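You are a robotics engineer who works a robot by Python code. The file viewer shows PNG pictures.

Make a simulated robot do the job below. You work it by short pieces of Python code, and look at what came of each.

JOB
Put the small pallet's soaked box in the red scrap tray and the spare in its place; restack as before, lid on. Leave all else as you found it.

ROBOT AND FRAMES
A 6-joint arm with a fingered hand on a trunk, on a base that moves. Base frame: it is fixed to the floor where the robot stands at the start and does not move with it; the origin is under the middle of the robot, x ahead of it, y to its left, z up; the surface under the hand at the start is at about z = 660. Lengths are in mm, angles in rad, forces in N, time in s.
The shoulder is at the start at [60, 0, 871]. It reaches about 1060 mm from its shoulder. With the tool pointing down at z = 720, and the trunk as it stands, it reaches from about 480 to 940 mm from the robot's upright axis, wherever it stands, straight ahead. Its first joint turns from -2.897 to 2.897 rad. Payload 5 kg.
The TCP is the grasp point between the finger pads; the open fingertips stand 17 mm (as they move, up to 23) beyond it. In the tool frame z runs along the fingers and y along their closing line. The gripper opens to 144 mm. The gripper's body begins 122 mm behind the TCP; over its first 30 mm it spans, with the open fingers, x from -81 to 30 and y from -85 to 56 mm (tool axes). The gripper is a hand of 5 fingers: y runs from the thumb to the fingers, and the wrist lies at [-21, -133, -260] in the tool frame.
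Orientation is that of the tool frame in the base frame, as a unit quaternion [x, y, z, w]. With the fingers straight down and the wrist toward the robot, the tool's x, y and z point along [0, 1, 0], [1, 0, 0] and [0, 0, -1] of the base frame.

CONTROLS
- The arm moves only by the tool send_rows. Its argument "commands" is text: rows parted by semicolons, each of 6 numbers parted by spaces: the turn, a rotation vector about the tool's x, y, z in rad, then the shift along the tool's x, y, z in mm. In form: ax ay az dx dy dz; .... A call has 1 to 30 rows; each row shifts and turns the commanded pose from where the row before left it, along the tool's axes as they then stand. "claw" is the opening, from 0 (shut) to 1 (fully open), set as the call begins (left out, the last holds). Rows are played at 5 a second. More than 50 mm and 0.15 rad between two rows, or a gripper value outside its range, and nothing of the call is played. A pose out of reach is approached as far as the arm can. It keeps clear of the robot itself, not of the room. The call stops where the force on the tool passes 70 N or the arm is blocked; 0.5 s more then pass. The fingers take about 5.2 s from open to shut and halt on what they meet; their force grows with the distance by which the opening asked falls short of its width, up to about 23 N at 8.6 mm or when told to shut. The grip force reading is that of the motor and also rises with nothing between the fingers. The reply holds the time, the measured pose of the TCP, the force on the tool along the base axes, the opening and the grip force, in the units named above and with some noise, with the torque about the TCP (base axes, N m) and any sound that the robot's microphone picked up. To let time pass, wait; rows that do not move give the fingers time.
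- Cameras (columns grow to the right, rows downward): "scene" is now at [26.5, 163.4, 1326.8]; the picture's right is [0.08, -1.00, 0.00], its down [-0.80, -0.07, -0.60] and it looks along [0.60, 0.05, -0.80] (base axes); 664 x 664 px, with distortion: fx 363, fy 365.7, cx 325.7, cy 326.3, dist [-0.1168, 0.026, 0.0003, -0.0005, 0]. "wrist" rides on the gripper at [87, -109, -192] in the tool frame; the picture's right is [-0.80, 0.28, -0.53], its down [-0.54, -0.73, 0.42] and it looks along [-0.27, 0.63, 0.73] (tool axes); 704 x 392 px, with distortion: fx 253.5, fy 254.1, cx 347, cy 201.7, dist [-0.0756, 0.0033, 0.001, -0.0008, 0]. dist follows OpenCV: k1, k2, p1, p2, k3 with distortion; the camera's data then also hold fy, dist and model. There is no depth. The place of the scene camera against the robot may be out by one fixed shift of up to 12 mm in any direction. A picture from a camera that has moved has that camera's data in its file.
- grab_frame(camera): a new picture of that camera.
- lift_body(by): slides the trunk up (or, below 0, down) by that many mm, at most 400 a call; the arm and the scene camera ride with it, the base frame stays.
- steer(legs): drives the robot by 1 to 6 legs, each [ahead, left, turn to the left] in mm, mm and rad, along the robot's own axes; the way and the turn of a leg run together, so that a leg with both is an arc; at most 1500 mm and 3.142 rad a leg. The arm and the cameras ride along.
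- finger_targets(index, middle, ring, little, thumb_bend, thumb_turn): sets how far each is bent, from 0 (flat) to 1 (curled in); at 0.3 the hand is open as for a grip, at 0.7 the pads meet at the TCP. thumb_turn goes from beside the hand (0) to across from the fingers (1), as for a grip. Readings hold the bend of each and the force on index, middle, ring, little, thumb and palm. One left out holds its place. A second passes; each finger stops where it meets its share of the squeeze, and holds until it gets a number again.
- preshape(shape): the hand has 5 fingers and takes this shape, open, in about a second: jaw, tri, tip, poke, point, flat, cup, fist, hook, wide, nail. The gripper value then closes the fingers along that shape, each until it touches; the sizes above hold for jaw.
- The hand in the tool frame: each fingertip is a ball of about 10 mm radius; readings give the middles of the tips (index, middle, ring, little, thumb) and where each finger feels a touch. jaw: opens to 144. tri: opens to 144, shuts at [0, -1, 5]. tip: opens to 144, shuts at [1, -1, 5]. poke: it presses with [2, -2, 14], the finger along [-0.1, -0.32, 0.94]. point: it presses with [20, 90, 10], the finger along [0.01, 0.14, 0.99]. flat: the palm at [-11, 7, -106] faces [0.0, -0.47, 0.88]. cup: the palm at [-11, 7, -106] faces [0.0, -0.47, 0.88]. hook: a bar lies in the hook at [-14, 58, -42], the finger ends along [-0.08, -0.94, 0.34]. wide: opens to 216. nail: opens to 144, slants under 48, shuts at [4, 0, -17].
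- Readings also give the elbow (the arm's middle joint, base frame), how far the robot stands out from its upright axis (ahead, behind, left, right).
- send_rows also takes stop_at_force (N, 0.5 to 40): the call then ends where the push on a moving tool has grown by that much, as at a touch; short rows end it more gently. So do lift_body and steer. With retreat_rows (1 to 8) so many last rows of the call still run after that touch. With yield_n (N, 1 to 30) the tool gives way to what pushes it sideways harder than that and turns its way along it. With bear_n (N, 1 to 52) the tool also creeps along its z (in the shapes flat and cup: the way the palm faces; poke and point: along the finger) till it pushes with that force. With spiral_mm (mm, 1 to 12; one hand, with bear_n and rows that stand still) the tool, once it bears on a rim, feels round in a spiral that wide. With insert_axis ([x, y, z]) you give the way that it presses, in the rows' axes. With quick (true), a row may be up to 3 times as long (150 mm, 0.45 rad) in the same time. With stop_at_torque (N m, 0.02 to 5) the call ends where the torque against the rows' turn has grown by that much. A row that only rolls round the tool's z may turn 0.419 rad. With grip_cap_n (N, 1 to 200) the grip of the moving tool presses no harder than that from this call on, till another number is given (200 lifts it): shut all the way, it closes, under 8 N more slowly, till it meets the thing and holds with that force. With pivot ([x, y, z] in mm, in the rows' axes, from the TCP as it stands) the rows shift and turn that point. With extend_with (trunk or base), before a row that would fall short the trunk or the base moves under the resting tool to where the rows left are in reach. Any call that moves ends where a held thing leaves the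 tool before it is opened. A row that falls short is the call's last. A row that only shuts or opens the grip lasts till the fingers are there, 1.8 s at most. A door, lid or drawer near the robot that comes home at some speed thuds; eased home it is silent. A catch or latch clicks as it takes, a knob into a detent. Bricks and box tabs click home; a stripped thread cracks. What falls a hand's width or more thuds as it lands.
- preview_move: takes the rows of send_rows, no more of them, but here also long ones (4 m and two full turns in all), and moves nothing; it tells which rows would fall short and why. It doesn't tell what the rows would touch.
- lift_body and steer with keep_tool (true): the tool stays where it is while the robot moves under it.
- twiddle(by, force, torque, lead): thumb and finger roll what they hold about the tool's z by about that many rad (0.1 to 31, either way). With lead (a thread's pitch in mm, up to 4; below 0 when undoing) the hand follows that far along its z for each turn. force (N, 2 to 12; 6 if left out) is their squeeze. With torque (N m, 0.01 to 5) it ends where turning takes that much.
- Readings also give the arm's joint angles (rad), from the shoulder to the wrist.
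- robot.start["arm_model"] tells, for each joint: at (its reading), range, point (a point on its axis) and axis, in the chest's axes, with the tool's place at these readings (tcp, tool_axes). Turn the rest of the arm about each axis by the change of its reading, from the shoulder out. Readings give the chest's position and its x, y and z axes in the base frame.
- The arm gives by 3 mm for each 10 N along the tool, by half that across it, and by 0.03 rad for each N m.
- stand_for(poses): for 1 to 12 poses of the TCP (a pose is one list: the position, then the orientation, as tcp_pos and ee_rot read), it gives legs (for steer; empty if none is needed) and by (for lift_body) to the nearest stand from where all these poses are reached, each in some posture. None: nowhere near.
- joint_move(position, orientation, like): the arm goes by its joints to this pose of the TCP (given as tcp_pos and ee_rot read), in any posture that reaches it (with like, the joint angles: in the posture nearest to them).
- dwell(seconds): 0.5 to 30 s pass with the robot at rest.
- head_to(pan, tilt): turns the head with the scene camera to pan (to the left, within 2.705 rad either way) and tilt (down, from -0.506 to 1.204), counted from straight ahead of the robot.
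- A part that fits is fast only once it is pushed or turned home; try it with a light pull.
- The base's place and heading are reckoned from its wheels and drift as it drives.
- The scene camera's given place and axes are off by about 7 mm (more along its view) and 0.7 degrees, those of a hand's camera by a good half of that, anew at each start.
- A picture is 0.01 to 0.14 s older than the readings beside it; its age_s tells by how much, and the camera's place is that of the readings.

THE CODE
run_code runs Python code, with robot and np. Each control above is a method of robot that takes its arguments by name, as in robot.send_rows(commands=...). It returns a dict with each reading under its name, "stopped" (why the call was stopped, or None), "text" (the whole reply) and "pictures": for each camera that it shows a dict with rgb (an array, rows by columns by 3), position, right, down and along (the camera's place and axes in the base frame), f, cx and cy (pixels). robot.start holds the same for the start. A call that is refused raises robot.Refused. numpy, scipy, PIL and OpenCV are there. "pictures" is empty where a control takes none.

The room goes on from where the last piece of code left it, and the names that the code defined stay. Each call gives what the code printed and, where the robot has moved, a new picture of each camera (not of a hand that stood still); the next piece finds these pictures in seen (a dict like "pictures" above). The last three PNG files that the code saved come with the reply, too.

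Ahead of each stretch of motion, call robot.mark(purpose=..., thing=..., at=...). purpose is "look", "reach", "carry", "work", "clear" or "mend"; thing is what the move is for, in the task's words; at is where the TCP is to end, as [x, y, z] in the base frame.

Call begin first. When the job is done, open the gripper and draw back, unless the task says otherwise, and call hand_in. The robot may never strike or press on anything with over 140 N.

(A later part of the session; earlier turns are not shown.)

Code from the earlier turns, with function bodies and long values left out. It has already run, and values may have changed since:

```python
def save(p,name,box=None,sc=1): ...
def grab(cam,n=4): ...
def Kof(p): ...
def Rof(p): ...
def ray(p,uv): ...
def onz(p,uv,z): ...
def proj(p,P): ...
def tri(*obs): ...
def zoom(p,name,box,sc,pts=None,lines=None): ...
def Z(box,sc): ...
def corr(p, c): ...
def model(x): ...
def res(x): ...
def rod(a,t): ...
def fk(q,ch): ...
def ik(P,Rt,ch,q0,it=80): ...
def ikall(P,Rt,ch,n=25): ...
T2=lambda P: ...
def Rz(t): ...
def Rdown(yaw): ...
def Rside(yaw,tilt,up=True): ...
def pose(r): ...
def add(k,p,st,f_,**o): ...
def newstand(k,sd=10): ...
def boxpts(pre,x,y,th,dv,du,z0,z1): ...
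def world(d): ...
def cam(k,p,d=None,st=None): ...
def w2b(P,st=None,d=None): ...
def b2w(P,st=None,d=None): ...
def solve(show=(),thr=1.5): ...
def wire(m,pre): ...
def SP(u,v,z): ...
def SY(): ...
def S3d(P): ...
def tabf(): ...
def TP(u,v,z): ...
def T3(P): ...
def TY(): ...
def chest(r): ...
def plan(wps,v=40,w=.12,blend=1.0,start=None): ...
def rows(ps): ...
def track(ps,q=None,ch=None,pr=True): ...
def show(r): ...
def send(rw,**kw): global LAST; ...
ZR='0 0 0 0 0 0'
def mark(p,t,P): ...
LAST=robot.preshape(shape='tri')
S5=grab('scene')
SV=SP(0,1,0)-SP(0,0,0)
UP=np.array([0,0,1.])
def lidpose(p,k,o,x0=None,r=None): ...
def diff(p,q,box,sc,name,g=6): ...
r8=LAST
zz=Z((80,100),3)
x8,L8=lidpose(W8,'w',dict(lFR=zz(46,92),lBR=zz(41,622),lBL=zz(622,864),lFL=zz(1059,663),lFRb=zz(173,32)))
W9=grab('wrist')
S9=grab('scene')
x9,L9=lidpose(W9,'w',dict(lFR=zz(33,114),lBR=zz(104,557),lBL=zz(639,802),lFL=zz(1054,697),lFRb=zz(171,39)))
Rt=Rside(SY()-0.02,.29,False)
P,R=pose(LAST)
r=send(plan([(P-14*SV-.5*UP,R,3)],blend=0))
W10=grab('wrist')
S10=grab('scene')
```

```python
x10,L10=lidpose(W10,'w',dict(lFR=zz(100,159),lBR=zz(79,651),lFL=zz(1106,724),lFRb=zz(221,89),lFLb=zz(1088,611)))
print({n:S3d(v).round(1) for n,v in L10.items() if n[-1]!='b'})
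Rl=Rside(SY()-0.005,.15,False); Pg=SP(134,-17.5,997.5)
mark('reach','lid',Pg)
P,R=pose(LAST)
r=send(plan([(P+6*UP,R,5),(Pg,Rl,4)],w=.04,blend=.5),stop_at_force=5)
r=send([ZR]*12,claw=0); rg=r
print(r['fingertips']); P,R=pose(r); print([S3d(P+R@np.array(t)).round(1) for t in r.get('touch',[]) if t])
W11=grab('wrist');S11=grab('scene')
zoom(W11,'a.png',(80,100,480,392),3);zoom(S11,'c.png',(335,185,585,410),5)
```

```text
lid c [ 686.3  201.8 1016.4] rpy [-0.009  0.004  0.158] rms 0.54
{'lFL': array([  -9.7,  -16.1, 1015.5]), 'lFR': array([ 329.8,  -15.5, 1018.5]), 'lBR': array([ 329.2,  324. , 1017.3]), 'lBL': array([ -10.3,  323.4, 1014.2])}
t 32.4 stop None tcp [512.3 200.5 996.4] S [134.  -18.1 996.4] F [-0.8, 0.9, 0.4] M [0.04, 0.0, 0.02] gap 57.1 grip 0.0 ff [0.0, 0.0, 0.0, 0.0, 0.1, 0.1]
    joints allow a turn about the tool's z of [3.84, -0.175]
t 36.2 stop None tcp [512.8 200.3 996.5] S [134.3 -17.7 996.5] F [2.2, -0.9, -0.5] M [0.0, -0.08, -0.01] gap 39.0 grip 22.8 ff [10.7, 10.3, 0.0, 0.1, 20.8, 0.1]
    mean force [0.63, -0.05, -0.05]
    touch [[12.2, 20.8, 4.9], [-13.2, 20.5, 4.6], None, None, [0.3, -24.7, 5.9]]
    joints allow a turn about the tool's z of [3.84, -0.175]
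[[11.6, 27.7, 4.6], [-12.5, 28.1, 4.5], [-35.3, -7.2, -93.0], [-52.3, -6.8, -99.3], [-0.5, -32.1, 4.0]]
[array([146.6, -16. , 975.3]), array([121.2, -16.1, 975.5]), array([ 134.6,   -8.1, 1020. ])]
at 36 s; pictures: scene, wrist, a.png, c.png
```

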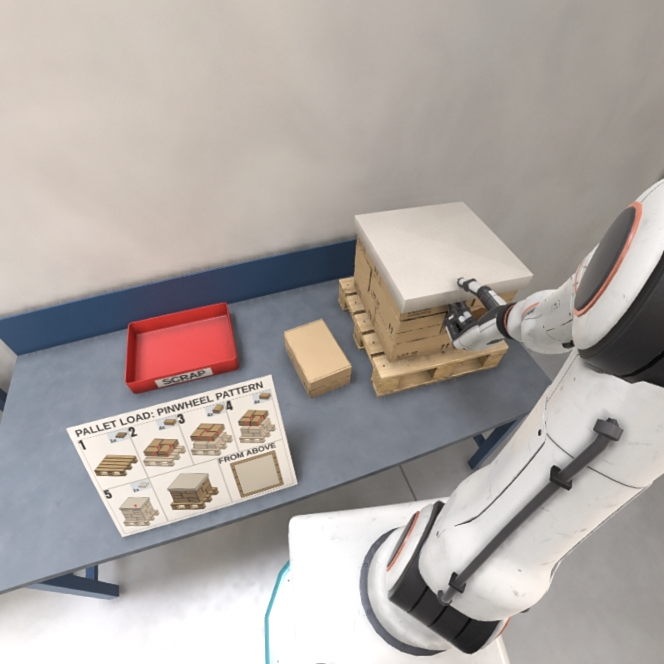

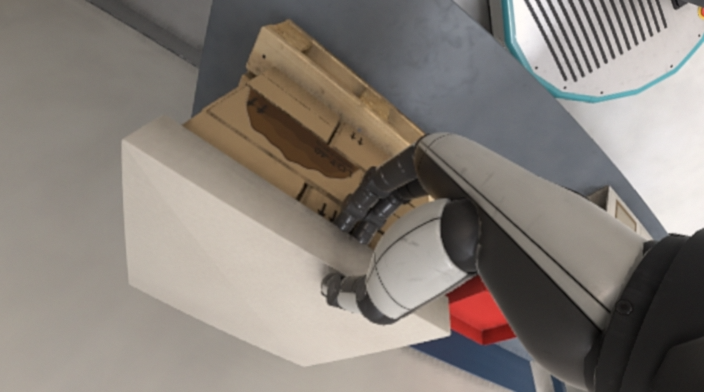

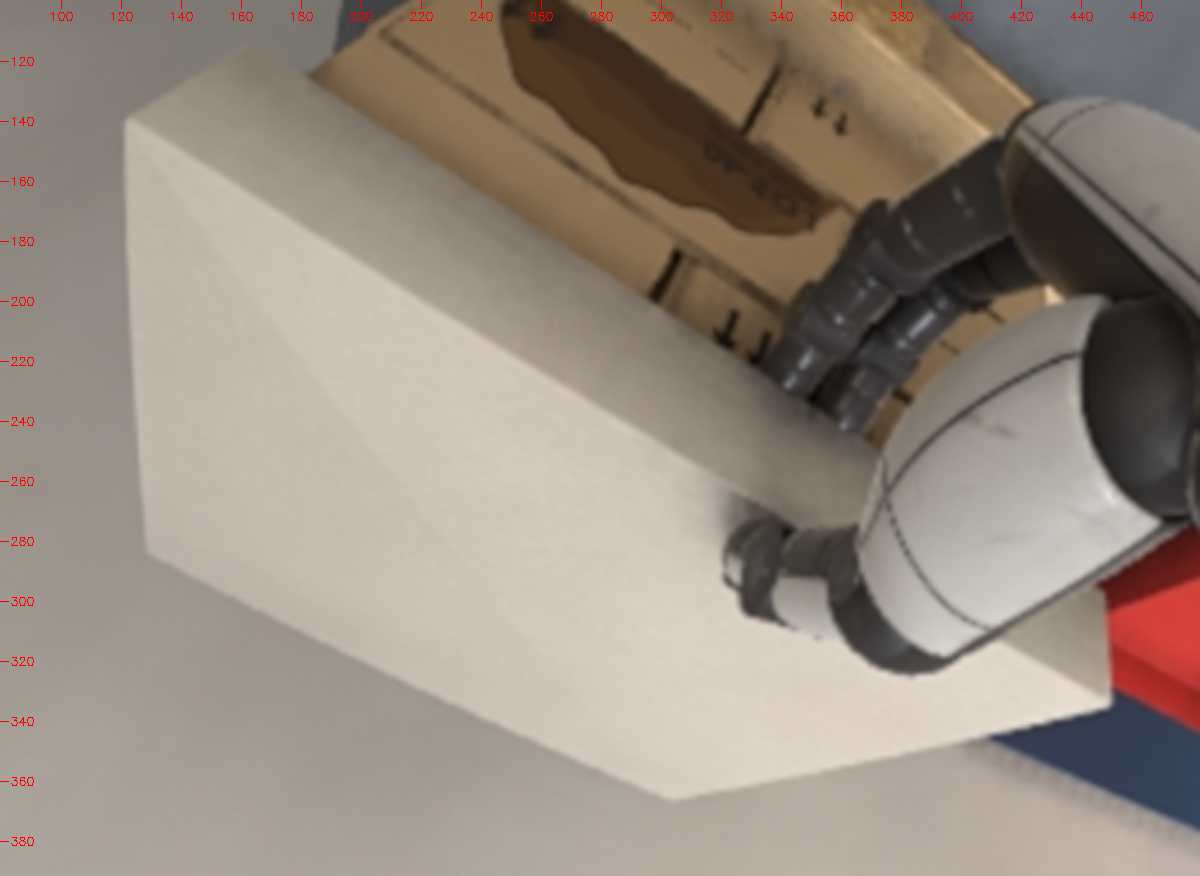

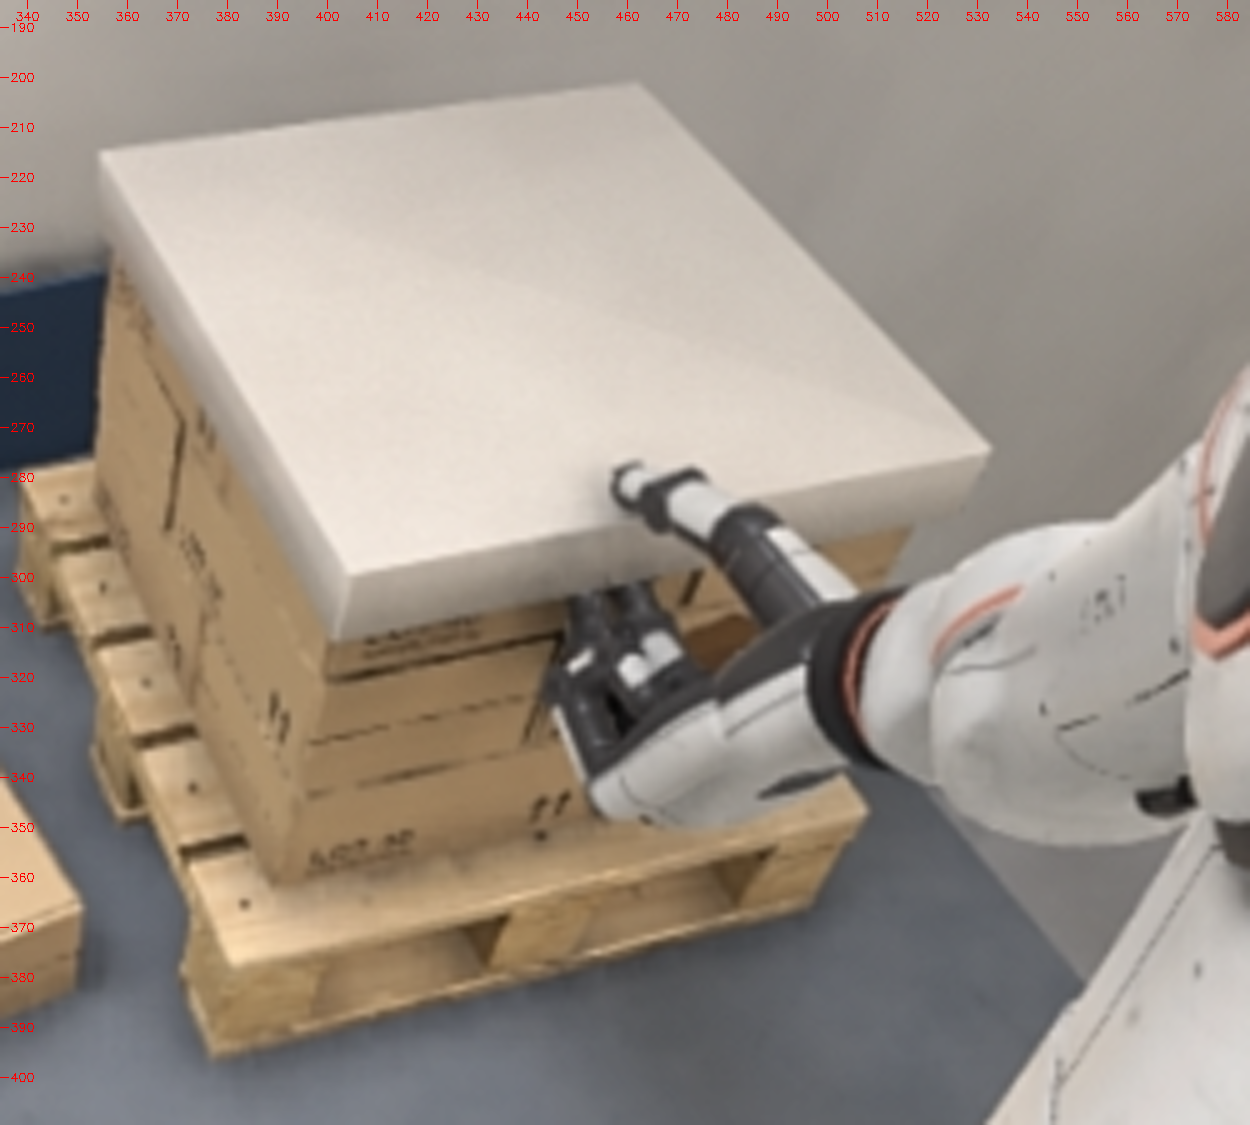

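```python
x11,L11=lidpose(W11,'w',dict(lFR=zz(125,121),lBR=zz(146,552),lBL=zz(673,801),lFL=zz(1112,706),lFRb=zz(247,44),lFLb=zz(1104,592)))
print({n:S3d(v).round(1) for n,v in L11.items() if n[-1]!='b'})
P,R=pose(LAST)
mark('carry','lid',P+85*UP)
Rl2=Rside(SY()-0.005,.11,False)
r=send(rows(plan([(P+22*UP+.5*SV,Rl2,5)],blend=.5))+[ZR]*2,stop_at_force=8)
print(r['fingertips'])
W12=grab('wrist');S12=grab('scene')
zoom(W12,'a.png',(80,100,480,392),3);zoom(S12,'c.png',(335,185,585,410),5)
```

```text
lid c [ 687.2  202.8 1017.8] rpy [-0.002  0.002  0.162] rms 0.44
{'lFL': array([  -9.9,  -15.6, 1017.9]), 'lFR': array([ 329.6,  -13.8, 1018.5]), 'lBR': array([ 327.7,  325.7, 1017.8]), 'lBL': array([ -11.8,  323.8, 1017.2])}
t 38.0 stop None tcp [ 513.8  201.9 1015.8] S [ 132.9  -16.4 1015.8] F [5.1, -0.2, -3.5] M [-0.1, 0.35, -0.05] gap 37.8 grip 22.4 ff [12.5, 10.0, 0.0, 0.0, 17.6, 0.0]
    mean force [5.47, -0.42, -4.06]
    touch [[14.4, 21.9, 7.1], [-12.6, 19.9, 3.1], None, None, [0.0, -24.6, 5.5]]
    joints allow a turn about the tool's z of [3.84, -0.349]
[[12.3, 27.3, 4.9], [-13.0, 26.9, 5.2], [-35.3, -7.2, -93.0], [-52.3, -6.8, -99.3], [-0.5, -32.1, 4.0]]
at 38 s; pictures: scene, wrist, a.png, c.png
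```

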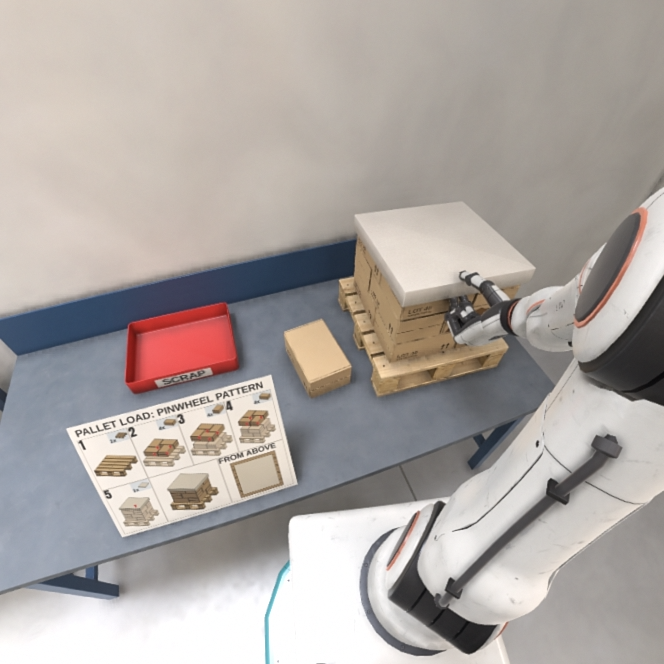

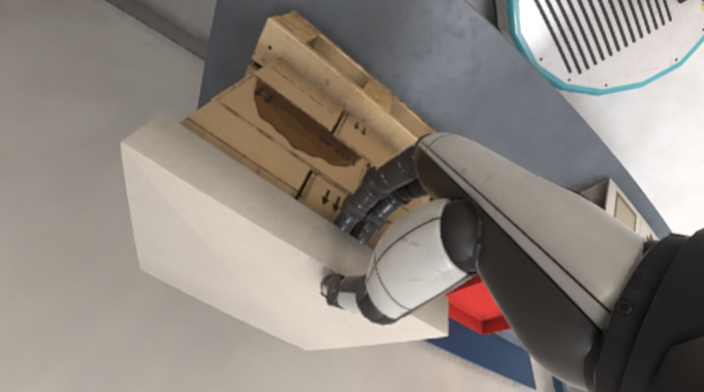

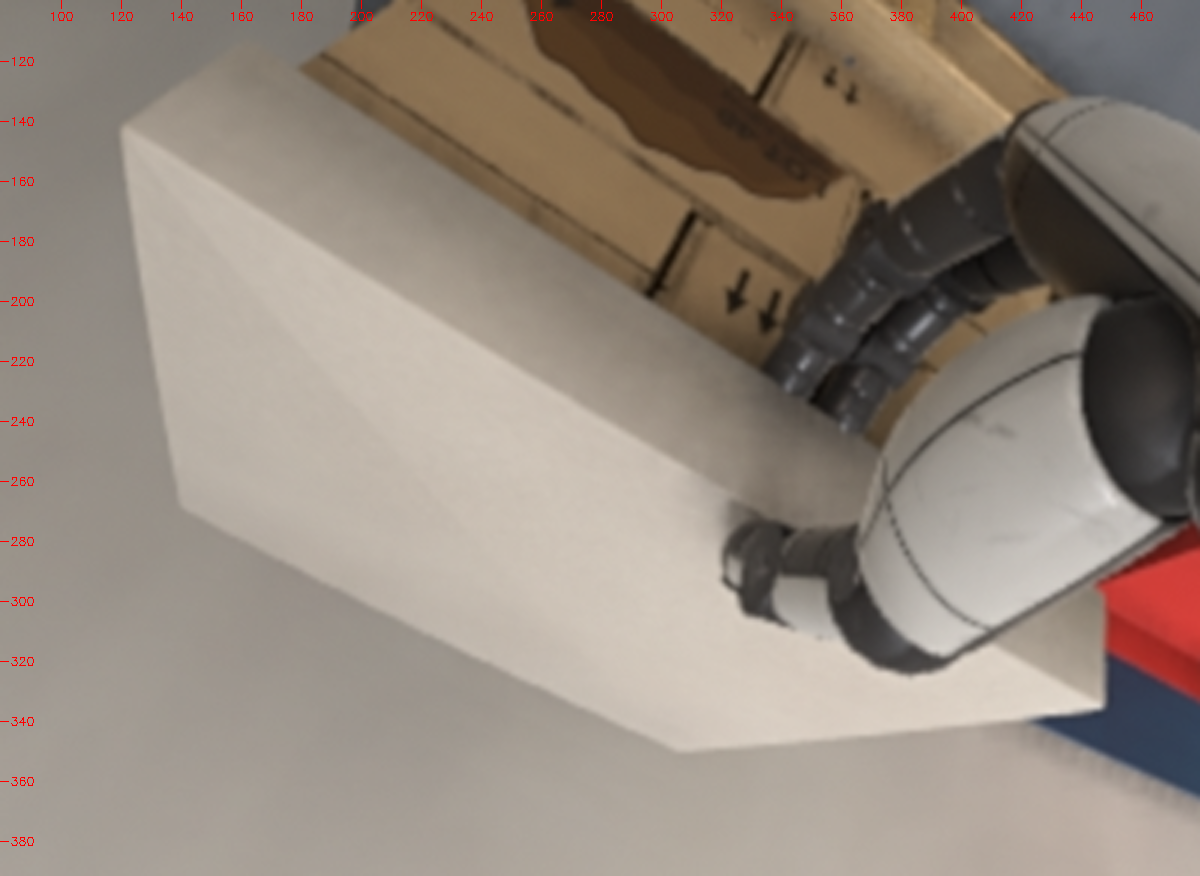

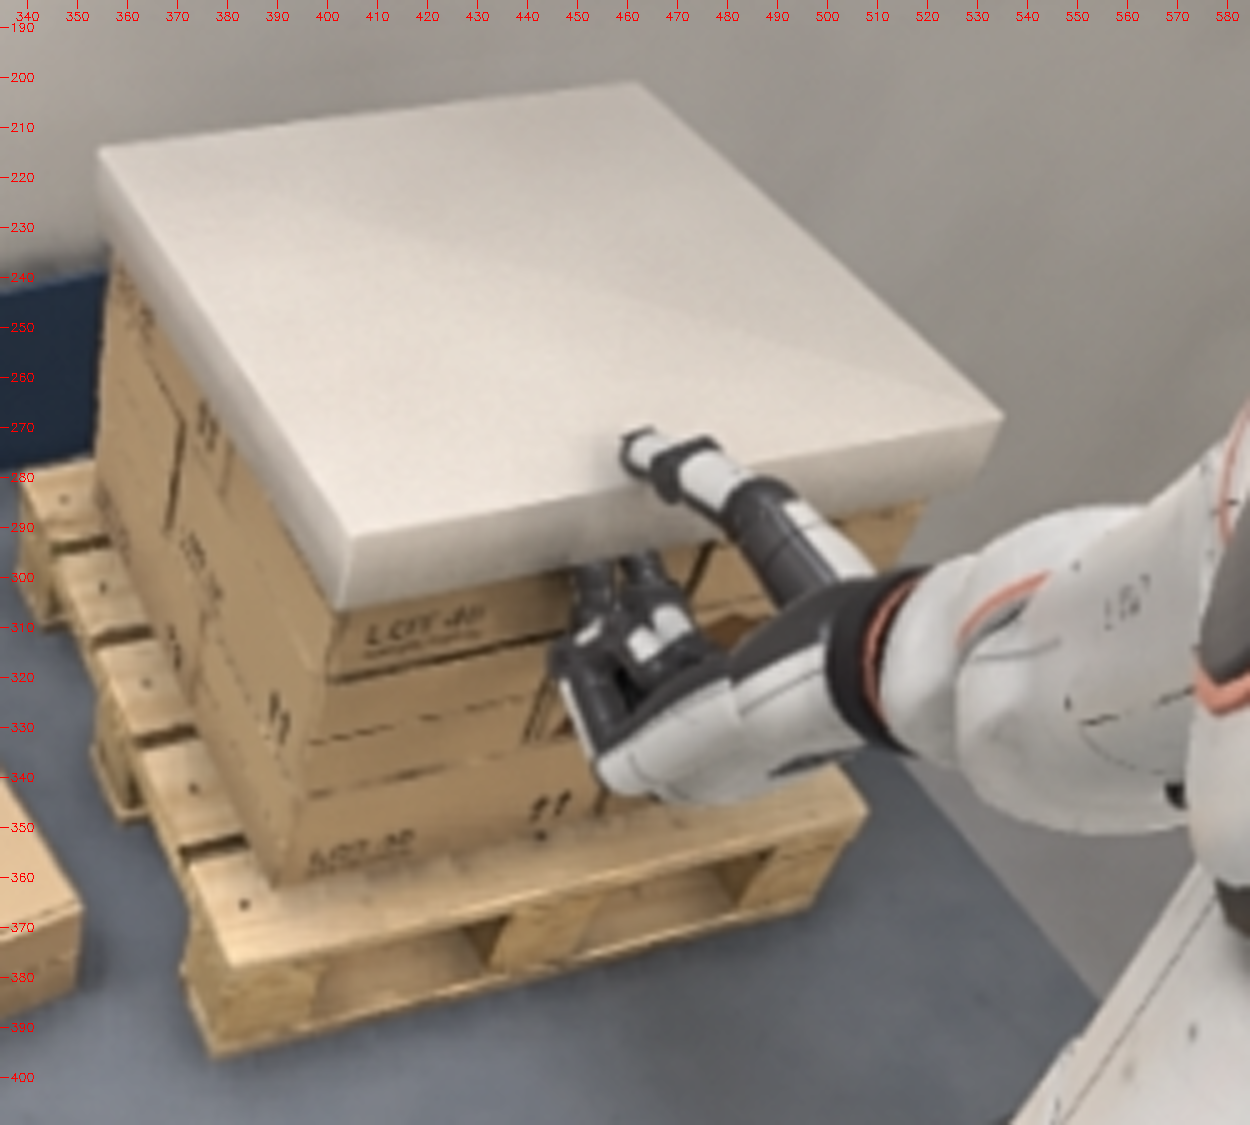

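```python
P,R=pose(LAST)
r=send(rows(plan([(P+4*SV+1*UP,R,1.5)],blend=0))+[ZR]*3)
W13=grab('wrist');S13=grab('scene')
zoom(W13,'a.png',(80,100,480,392),3);zoom(S13,'c.png',(335,185,585,410),5)
```

```text
t 39.3 stop None tcp [ 513.4  201.1 1018.6] S [ 133.6  -17.  1018.6] F [-1.5, -0.4, -2.8] M [-0.05, 0.24, -0.09] gap 38.3 grip 23.1 ff [13.8, 11.9, 0.1, 0.0, 19.0, 0.0]
    mean force [-2.29, -0.42, -3.12]
    touch [[13.4, 22.7, 7.7], [-14.2, 21.0, 5.5], None, None, [-0.3, -23.9, 4.7]]
    joints allow a turn about the tool's z of [3.84, -0.349]
at 39 s; pictures: scene, wrist, a.png, c.png
```

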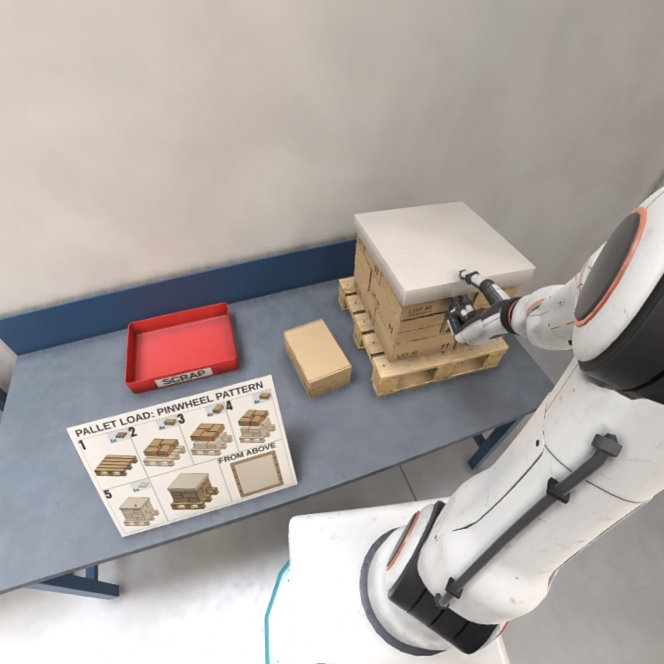

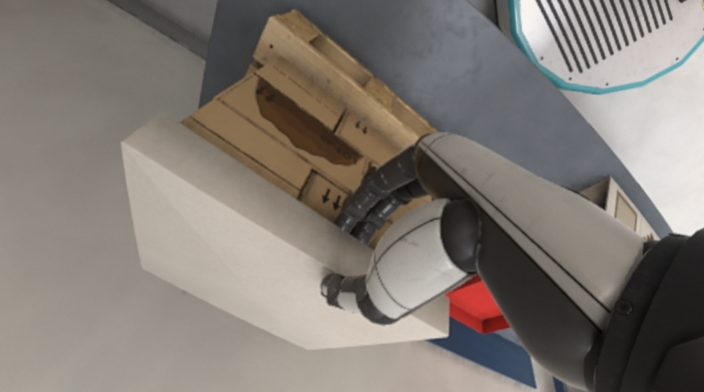

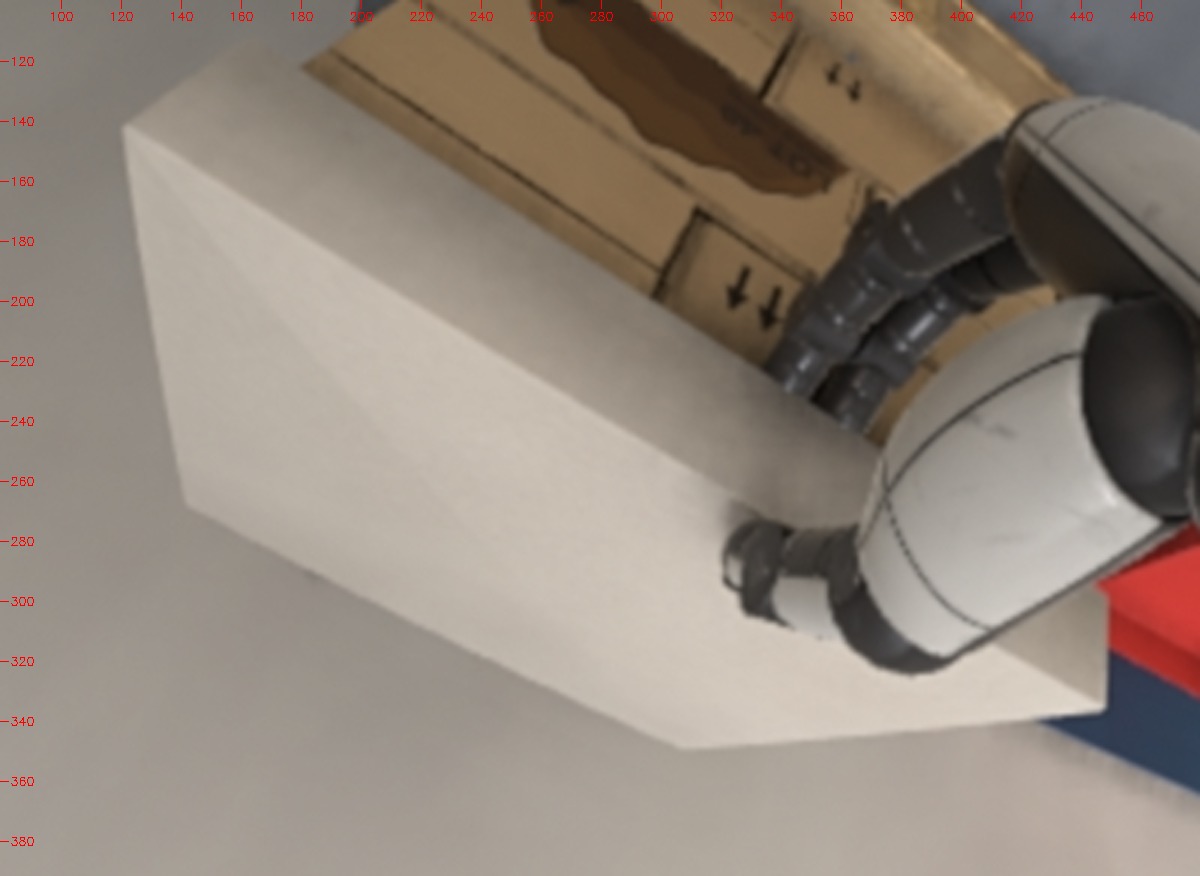

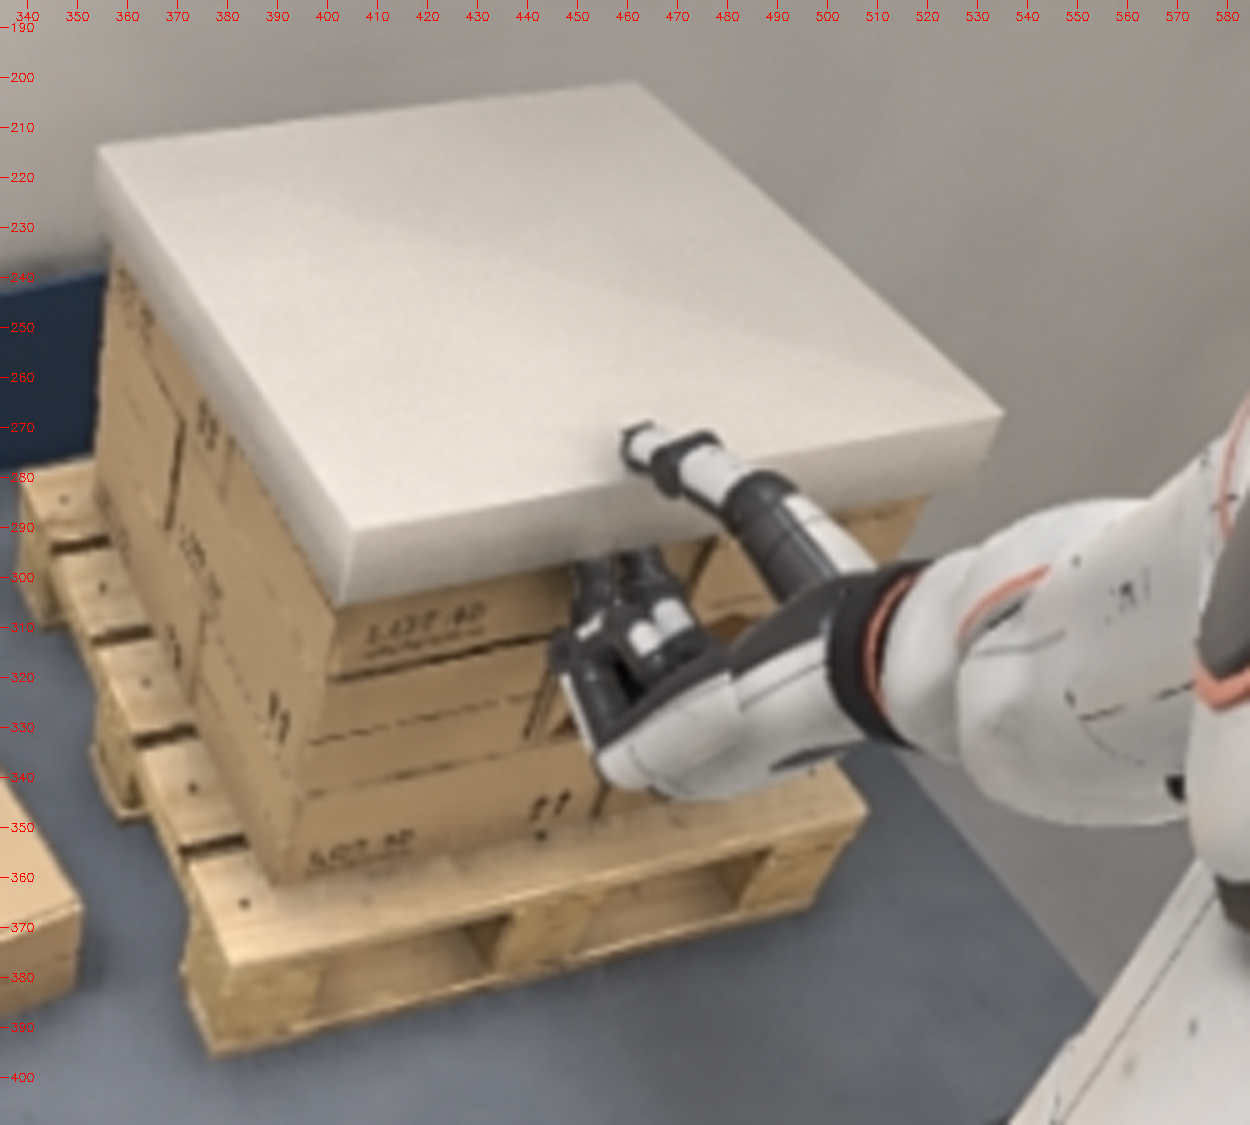

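```python
P,R=pose(LAST)
r=send(rows(plan([(P+.5*SV+14*UP,R,3)],blend=0))+[ZR]*2,stop_at_force=7)
W14=grab('wrist');S14=grab('scene')
zoom(W14,'a.png',(80,100,480,392),3);zoom(S14,'c.png',(335,185,585,410),5)
```

```text
t 41.0 stop None tcp [ 515.1  201.2 1030.4] S [ 133.8  -15.3 1030.4] F [-2.1, -1.3, -7.3] M [-0.09, 0.58, 0.04] gap 38.1 grip 22.7 ff [14.6, 17.2, 0.0, 0.0, 18.4, 0.0]
    mean force [-1.57, -0.99, -7.82]
    touch [[13.1, 23.1, 6.9], [-14.7, 21.2, 8.1], None, None, [-0.4, -23.3, 3.1]]
    joints allow a turn about the tool's z of [3.84, -0.349]
at 41 s; pictures: scene, wrist, a.png, c.png
```

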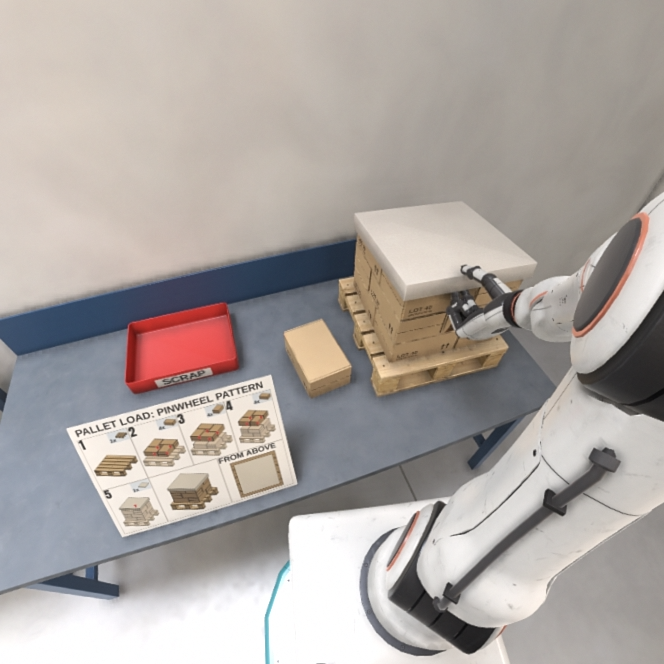

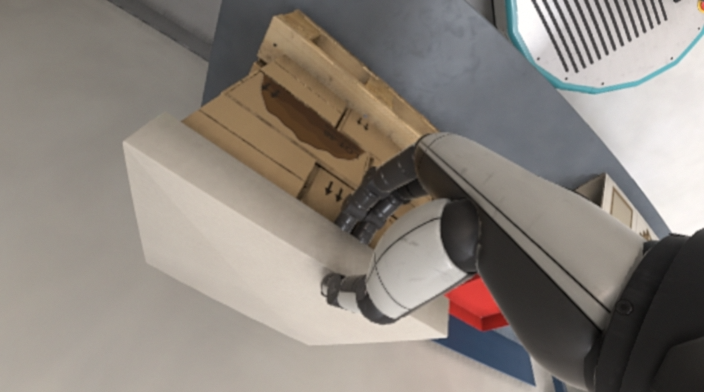

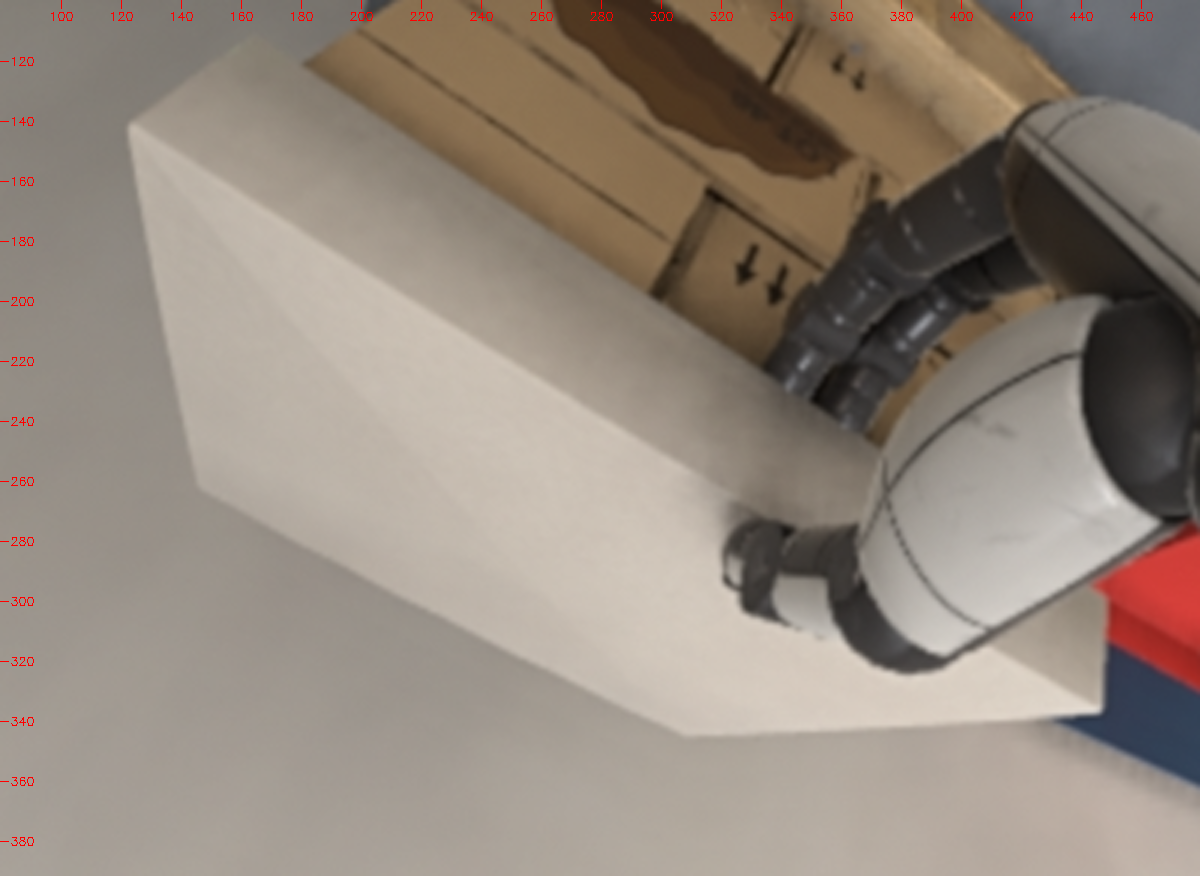

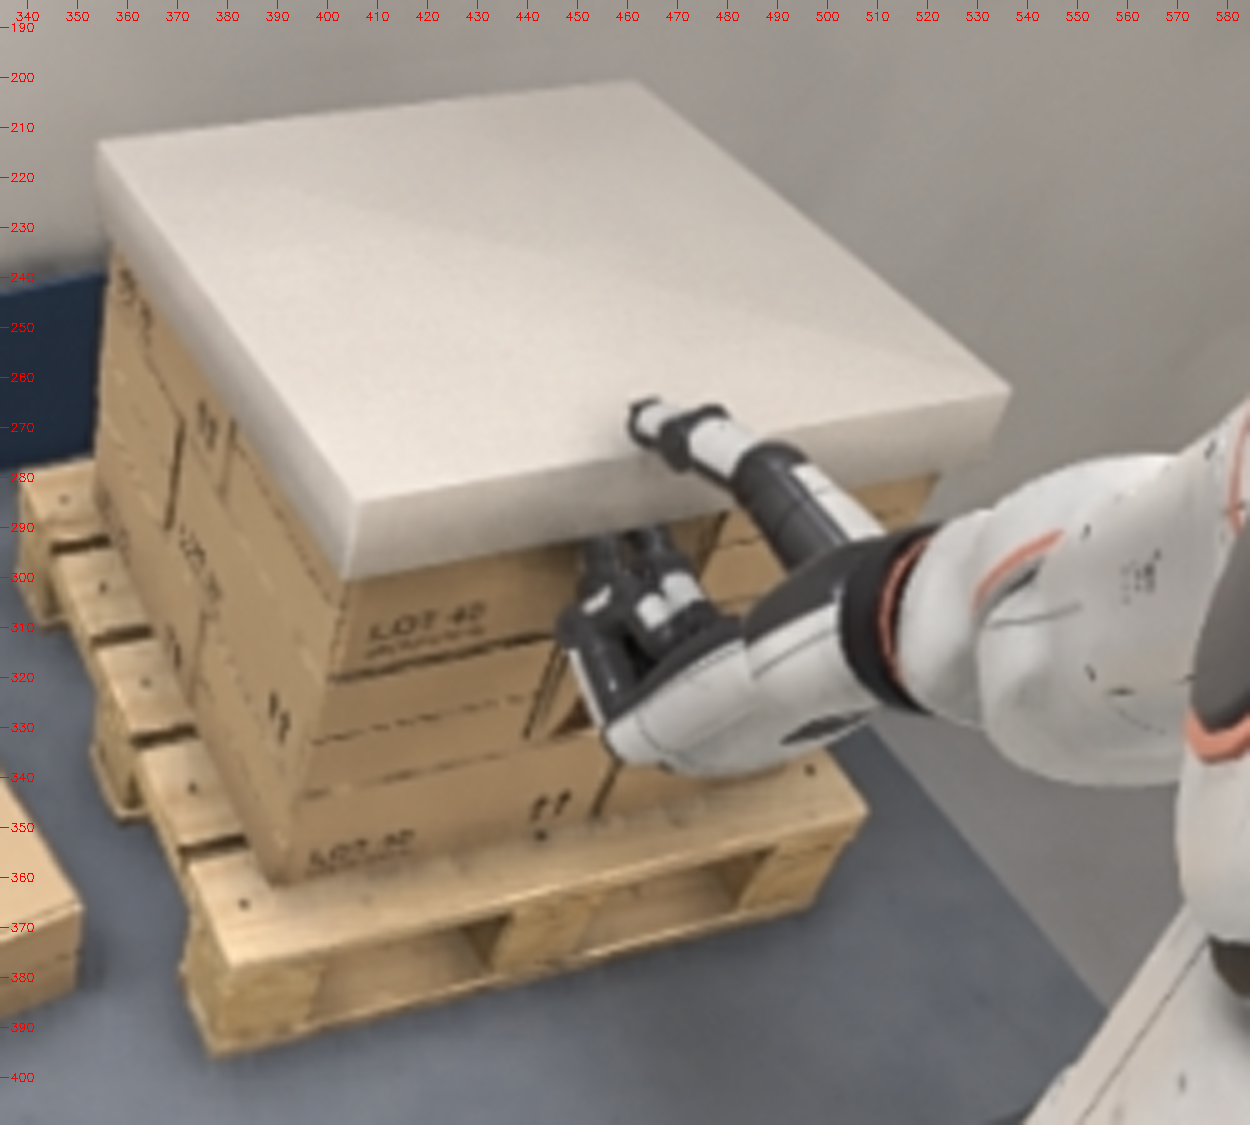

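```python
P,R=pose(LAST)
Ra=Rside(SY()-0.005,.16,False);Rb=Rside(SY()-0.005,.17,False)
r=send(rows(plan([(P+1.5*SV+15*UP,Ra,3.5),(P+6*SV+27*UP,Rb,3.5)],blend=.5))+[ZR]*2,stop_at_force=8)
W15=grab('wrist');S15=grab('scene')
zoom(W15,'a.png',(80,100,480,392),3);zoom(S15,'c.png',(335,185,585,410),5)
```

```text
t 43.7 stop None tcp [ 521.9  202.3 1058. ] S [ 133.7   -8.4 1058. ] F [-1.6, -0.8, -7.5] M [-0.09, 0.63, -0.03] gap 37.0 grip 22.8 ff [18.9, 14.6, 0.0, 0.1, 17.2, 0.0]
    mean force [-2.28, -0.14, -7.43]
    touch [[12.4, 26.1, 10.6], [-14.0, 23.0, 8.9], None, None, [1.3, -22.1, 4.3]]
    joints allow a turn about the tool's z of [3.665, -0.349]
at 44 s; pictures: scene, wrist, a.png, c.png
```

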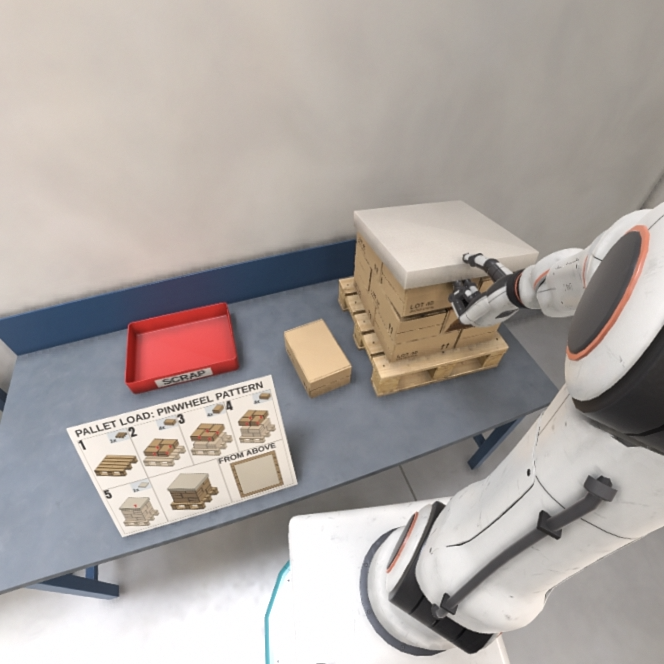

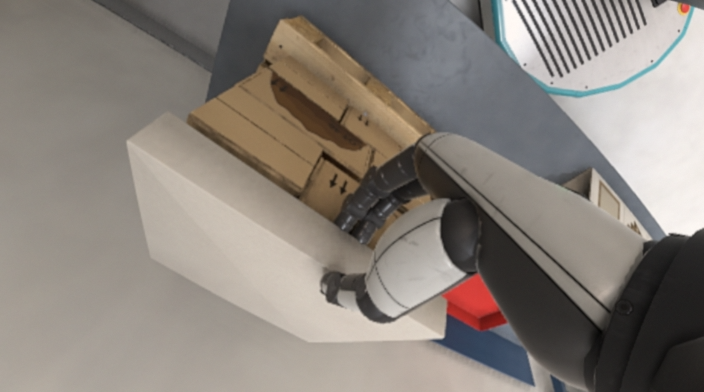

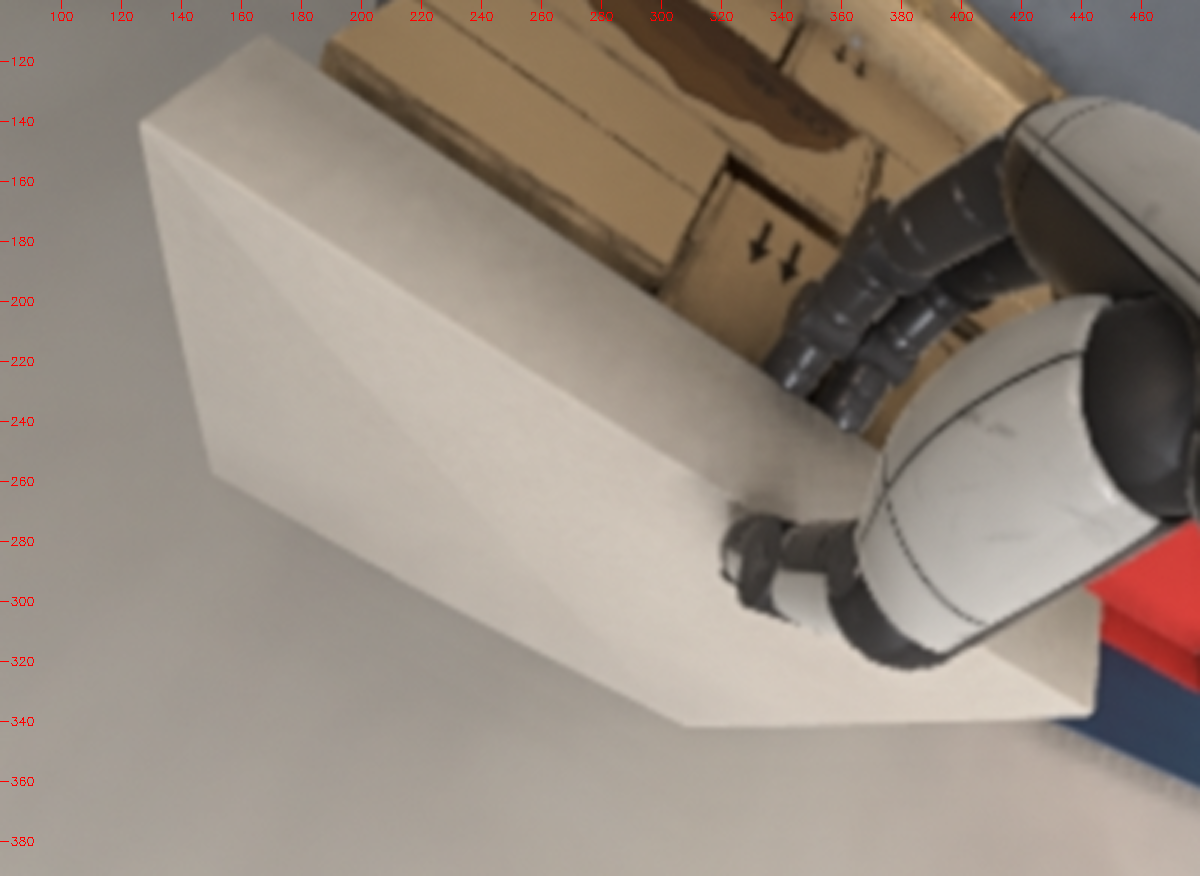

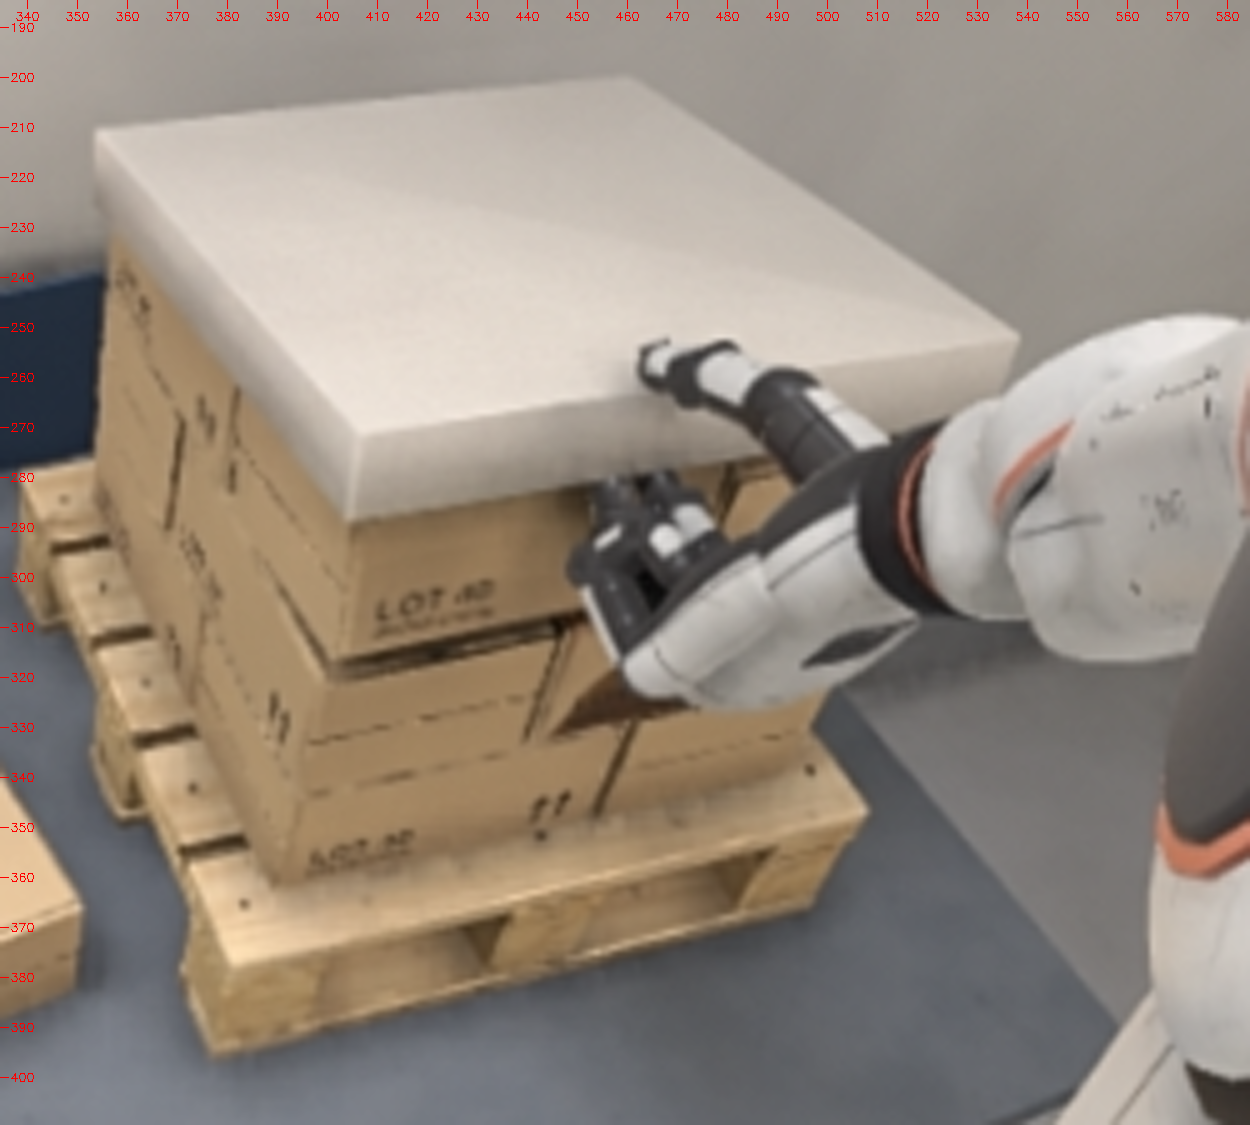

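```python
r15=LAST
x15,L15=lidpose(W15,'w',dict(lFR=zz(139,124),lBR=zz(212,472),lBL=zz(687,726),lFL=zz(1094,714),lFRb=zz(262,32),lFLb=zz(1102,599)))
print({n:S3d(v).round(1) for n,v in L15.items()})
def rim_in_tool(L,r):
    P,R=pose(r); T={n:R.T@(v-P) for n,v in L.items()}
    for a_,b_ in (('lFL','lFR'),('lFLb','lFRb')):
        t=-T[a_][0]/(T[b_][0]-T[a_][0]); print(a_,(T[a_]+t*(T[b_]-T[a_])).round(1),round(t,3),end='; ')
    d=T['lBL']-T['lFL'];print('pitch in tool',np.arctan2(d[1],d[2]).round(3),'yaw',np.arctan2(d[0],d[2]).round(3))
rim_in_tool(L11,rg);rim_in_tool(L15,r15);rim_in_tool(L8,r8)
zoom(W15,'a.png',(290,190,410,330),8);zoom(W11,'b.png',(290,190,410,330),8)
```

```text
lid c [ 701.9  202.9 1048.2] rpy [0.021 0.173 0.158] rms 0.4
{'lFL': array([  -8.3,    2.6, 1080.9]), 'lFLb': array([  -9.2,   -4.7, 1039.1]), 'lFR': array([ 331.1,    1.9, 1074. ]), 'lFRb': array([ 330.2,   -5.4, 1032.1]), 'lBR': array([ 330.6,  336.4, 1015.6]), 'lBRb': array([329.7, 329. , 973.7]), 'lBL': array([  -8.8,  337.1, 1022.5]), 'lBLb': array([ -9.7, 329.7, 980.6])}
lFL [  0.  -21.8  -0.4] 0.425; lFLb [ 0.  20.2  5.8] 0.425; pitch in tool -0.148 yaw -0.014
lFL [  0.  -21.6   7. ] 0.419; lFLb [ 0.  20.9  7.2] 0.421; pitch in tool -0.005 yaw -0.004
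lFL [ -0.  -17.6   6.4] 0.364; lFLb [ 0.  23.1 18.8] 0.361; pitch in tool -0.296 yaw -0.02
at 44 s; pictures: a.png, b.png
```

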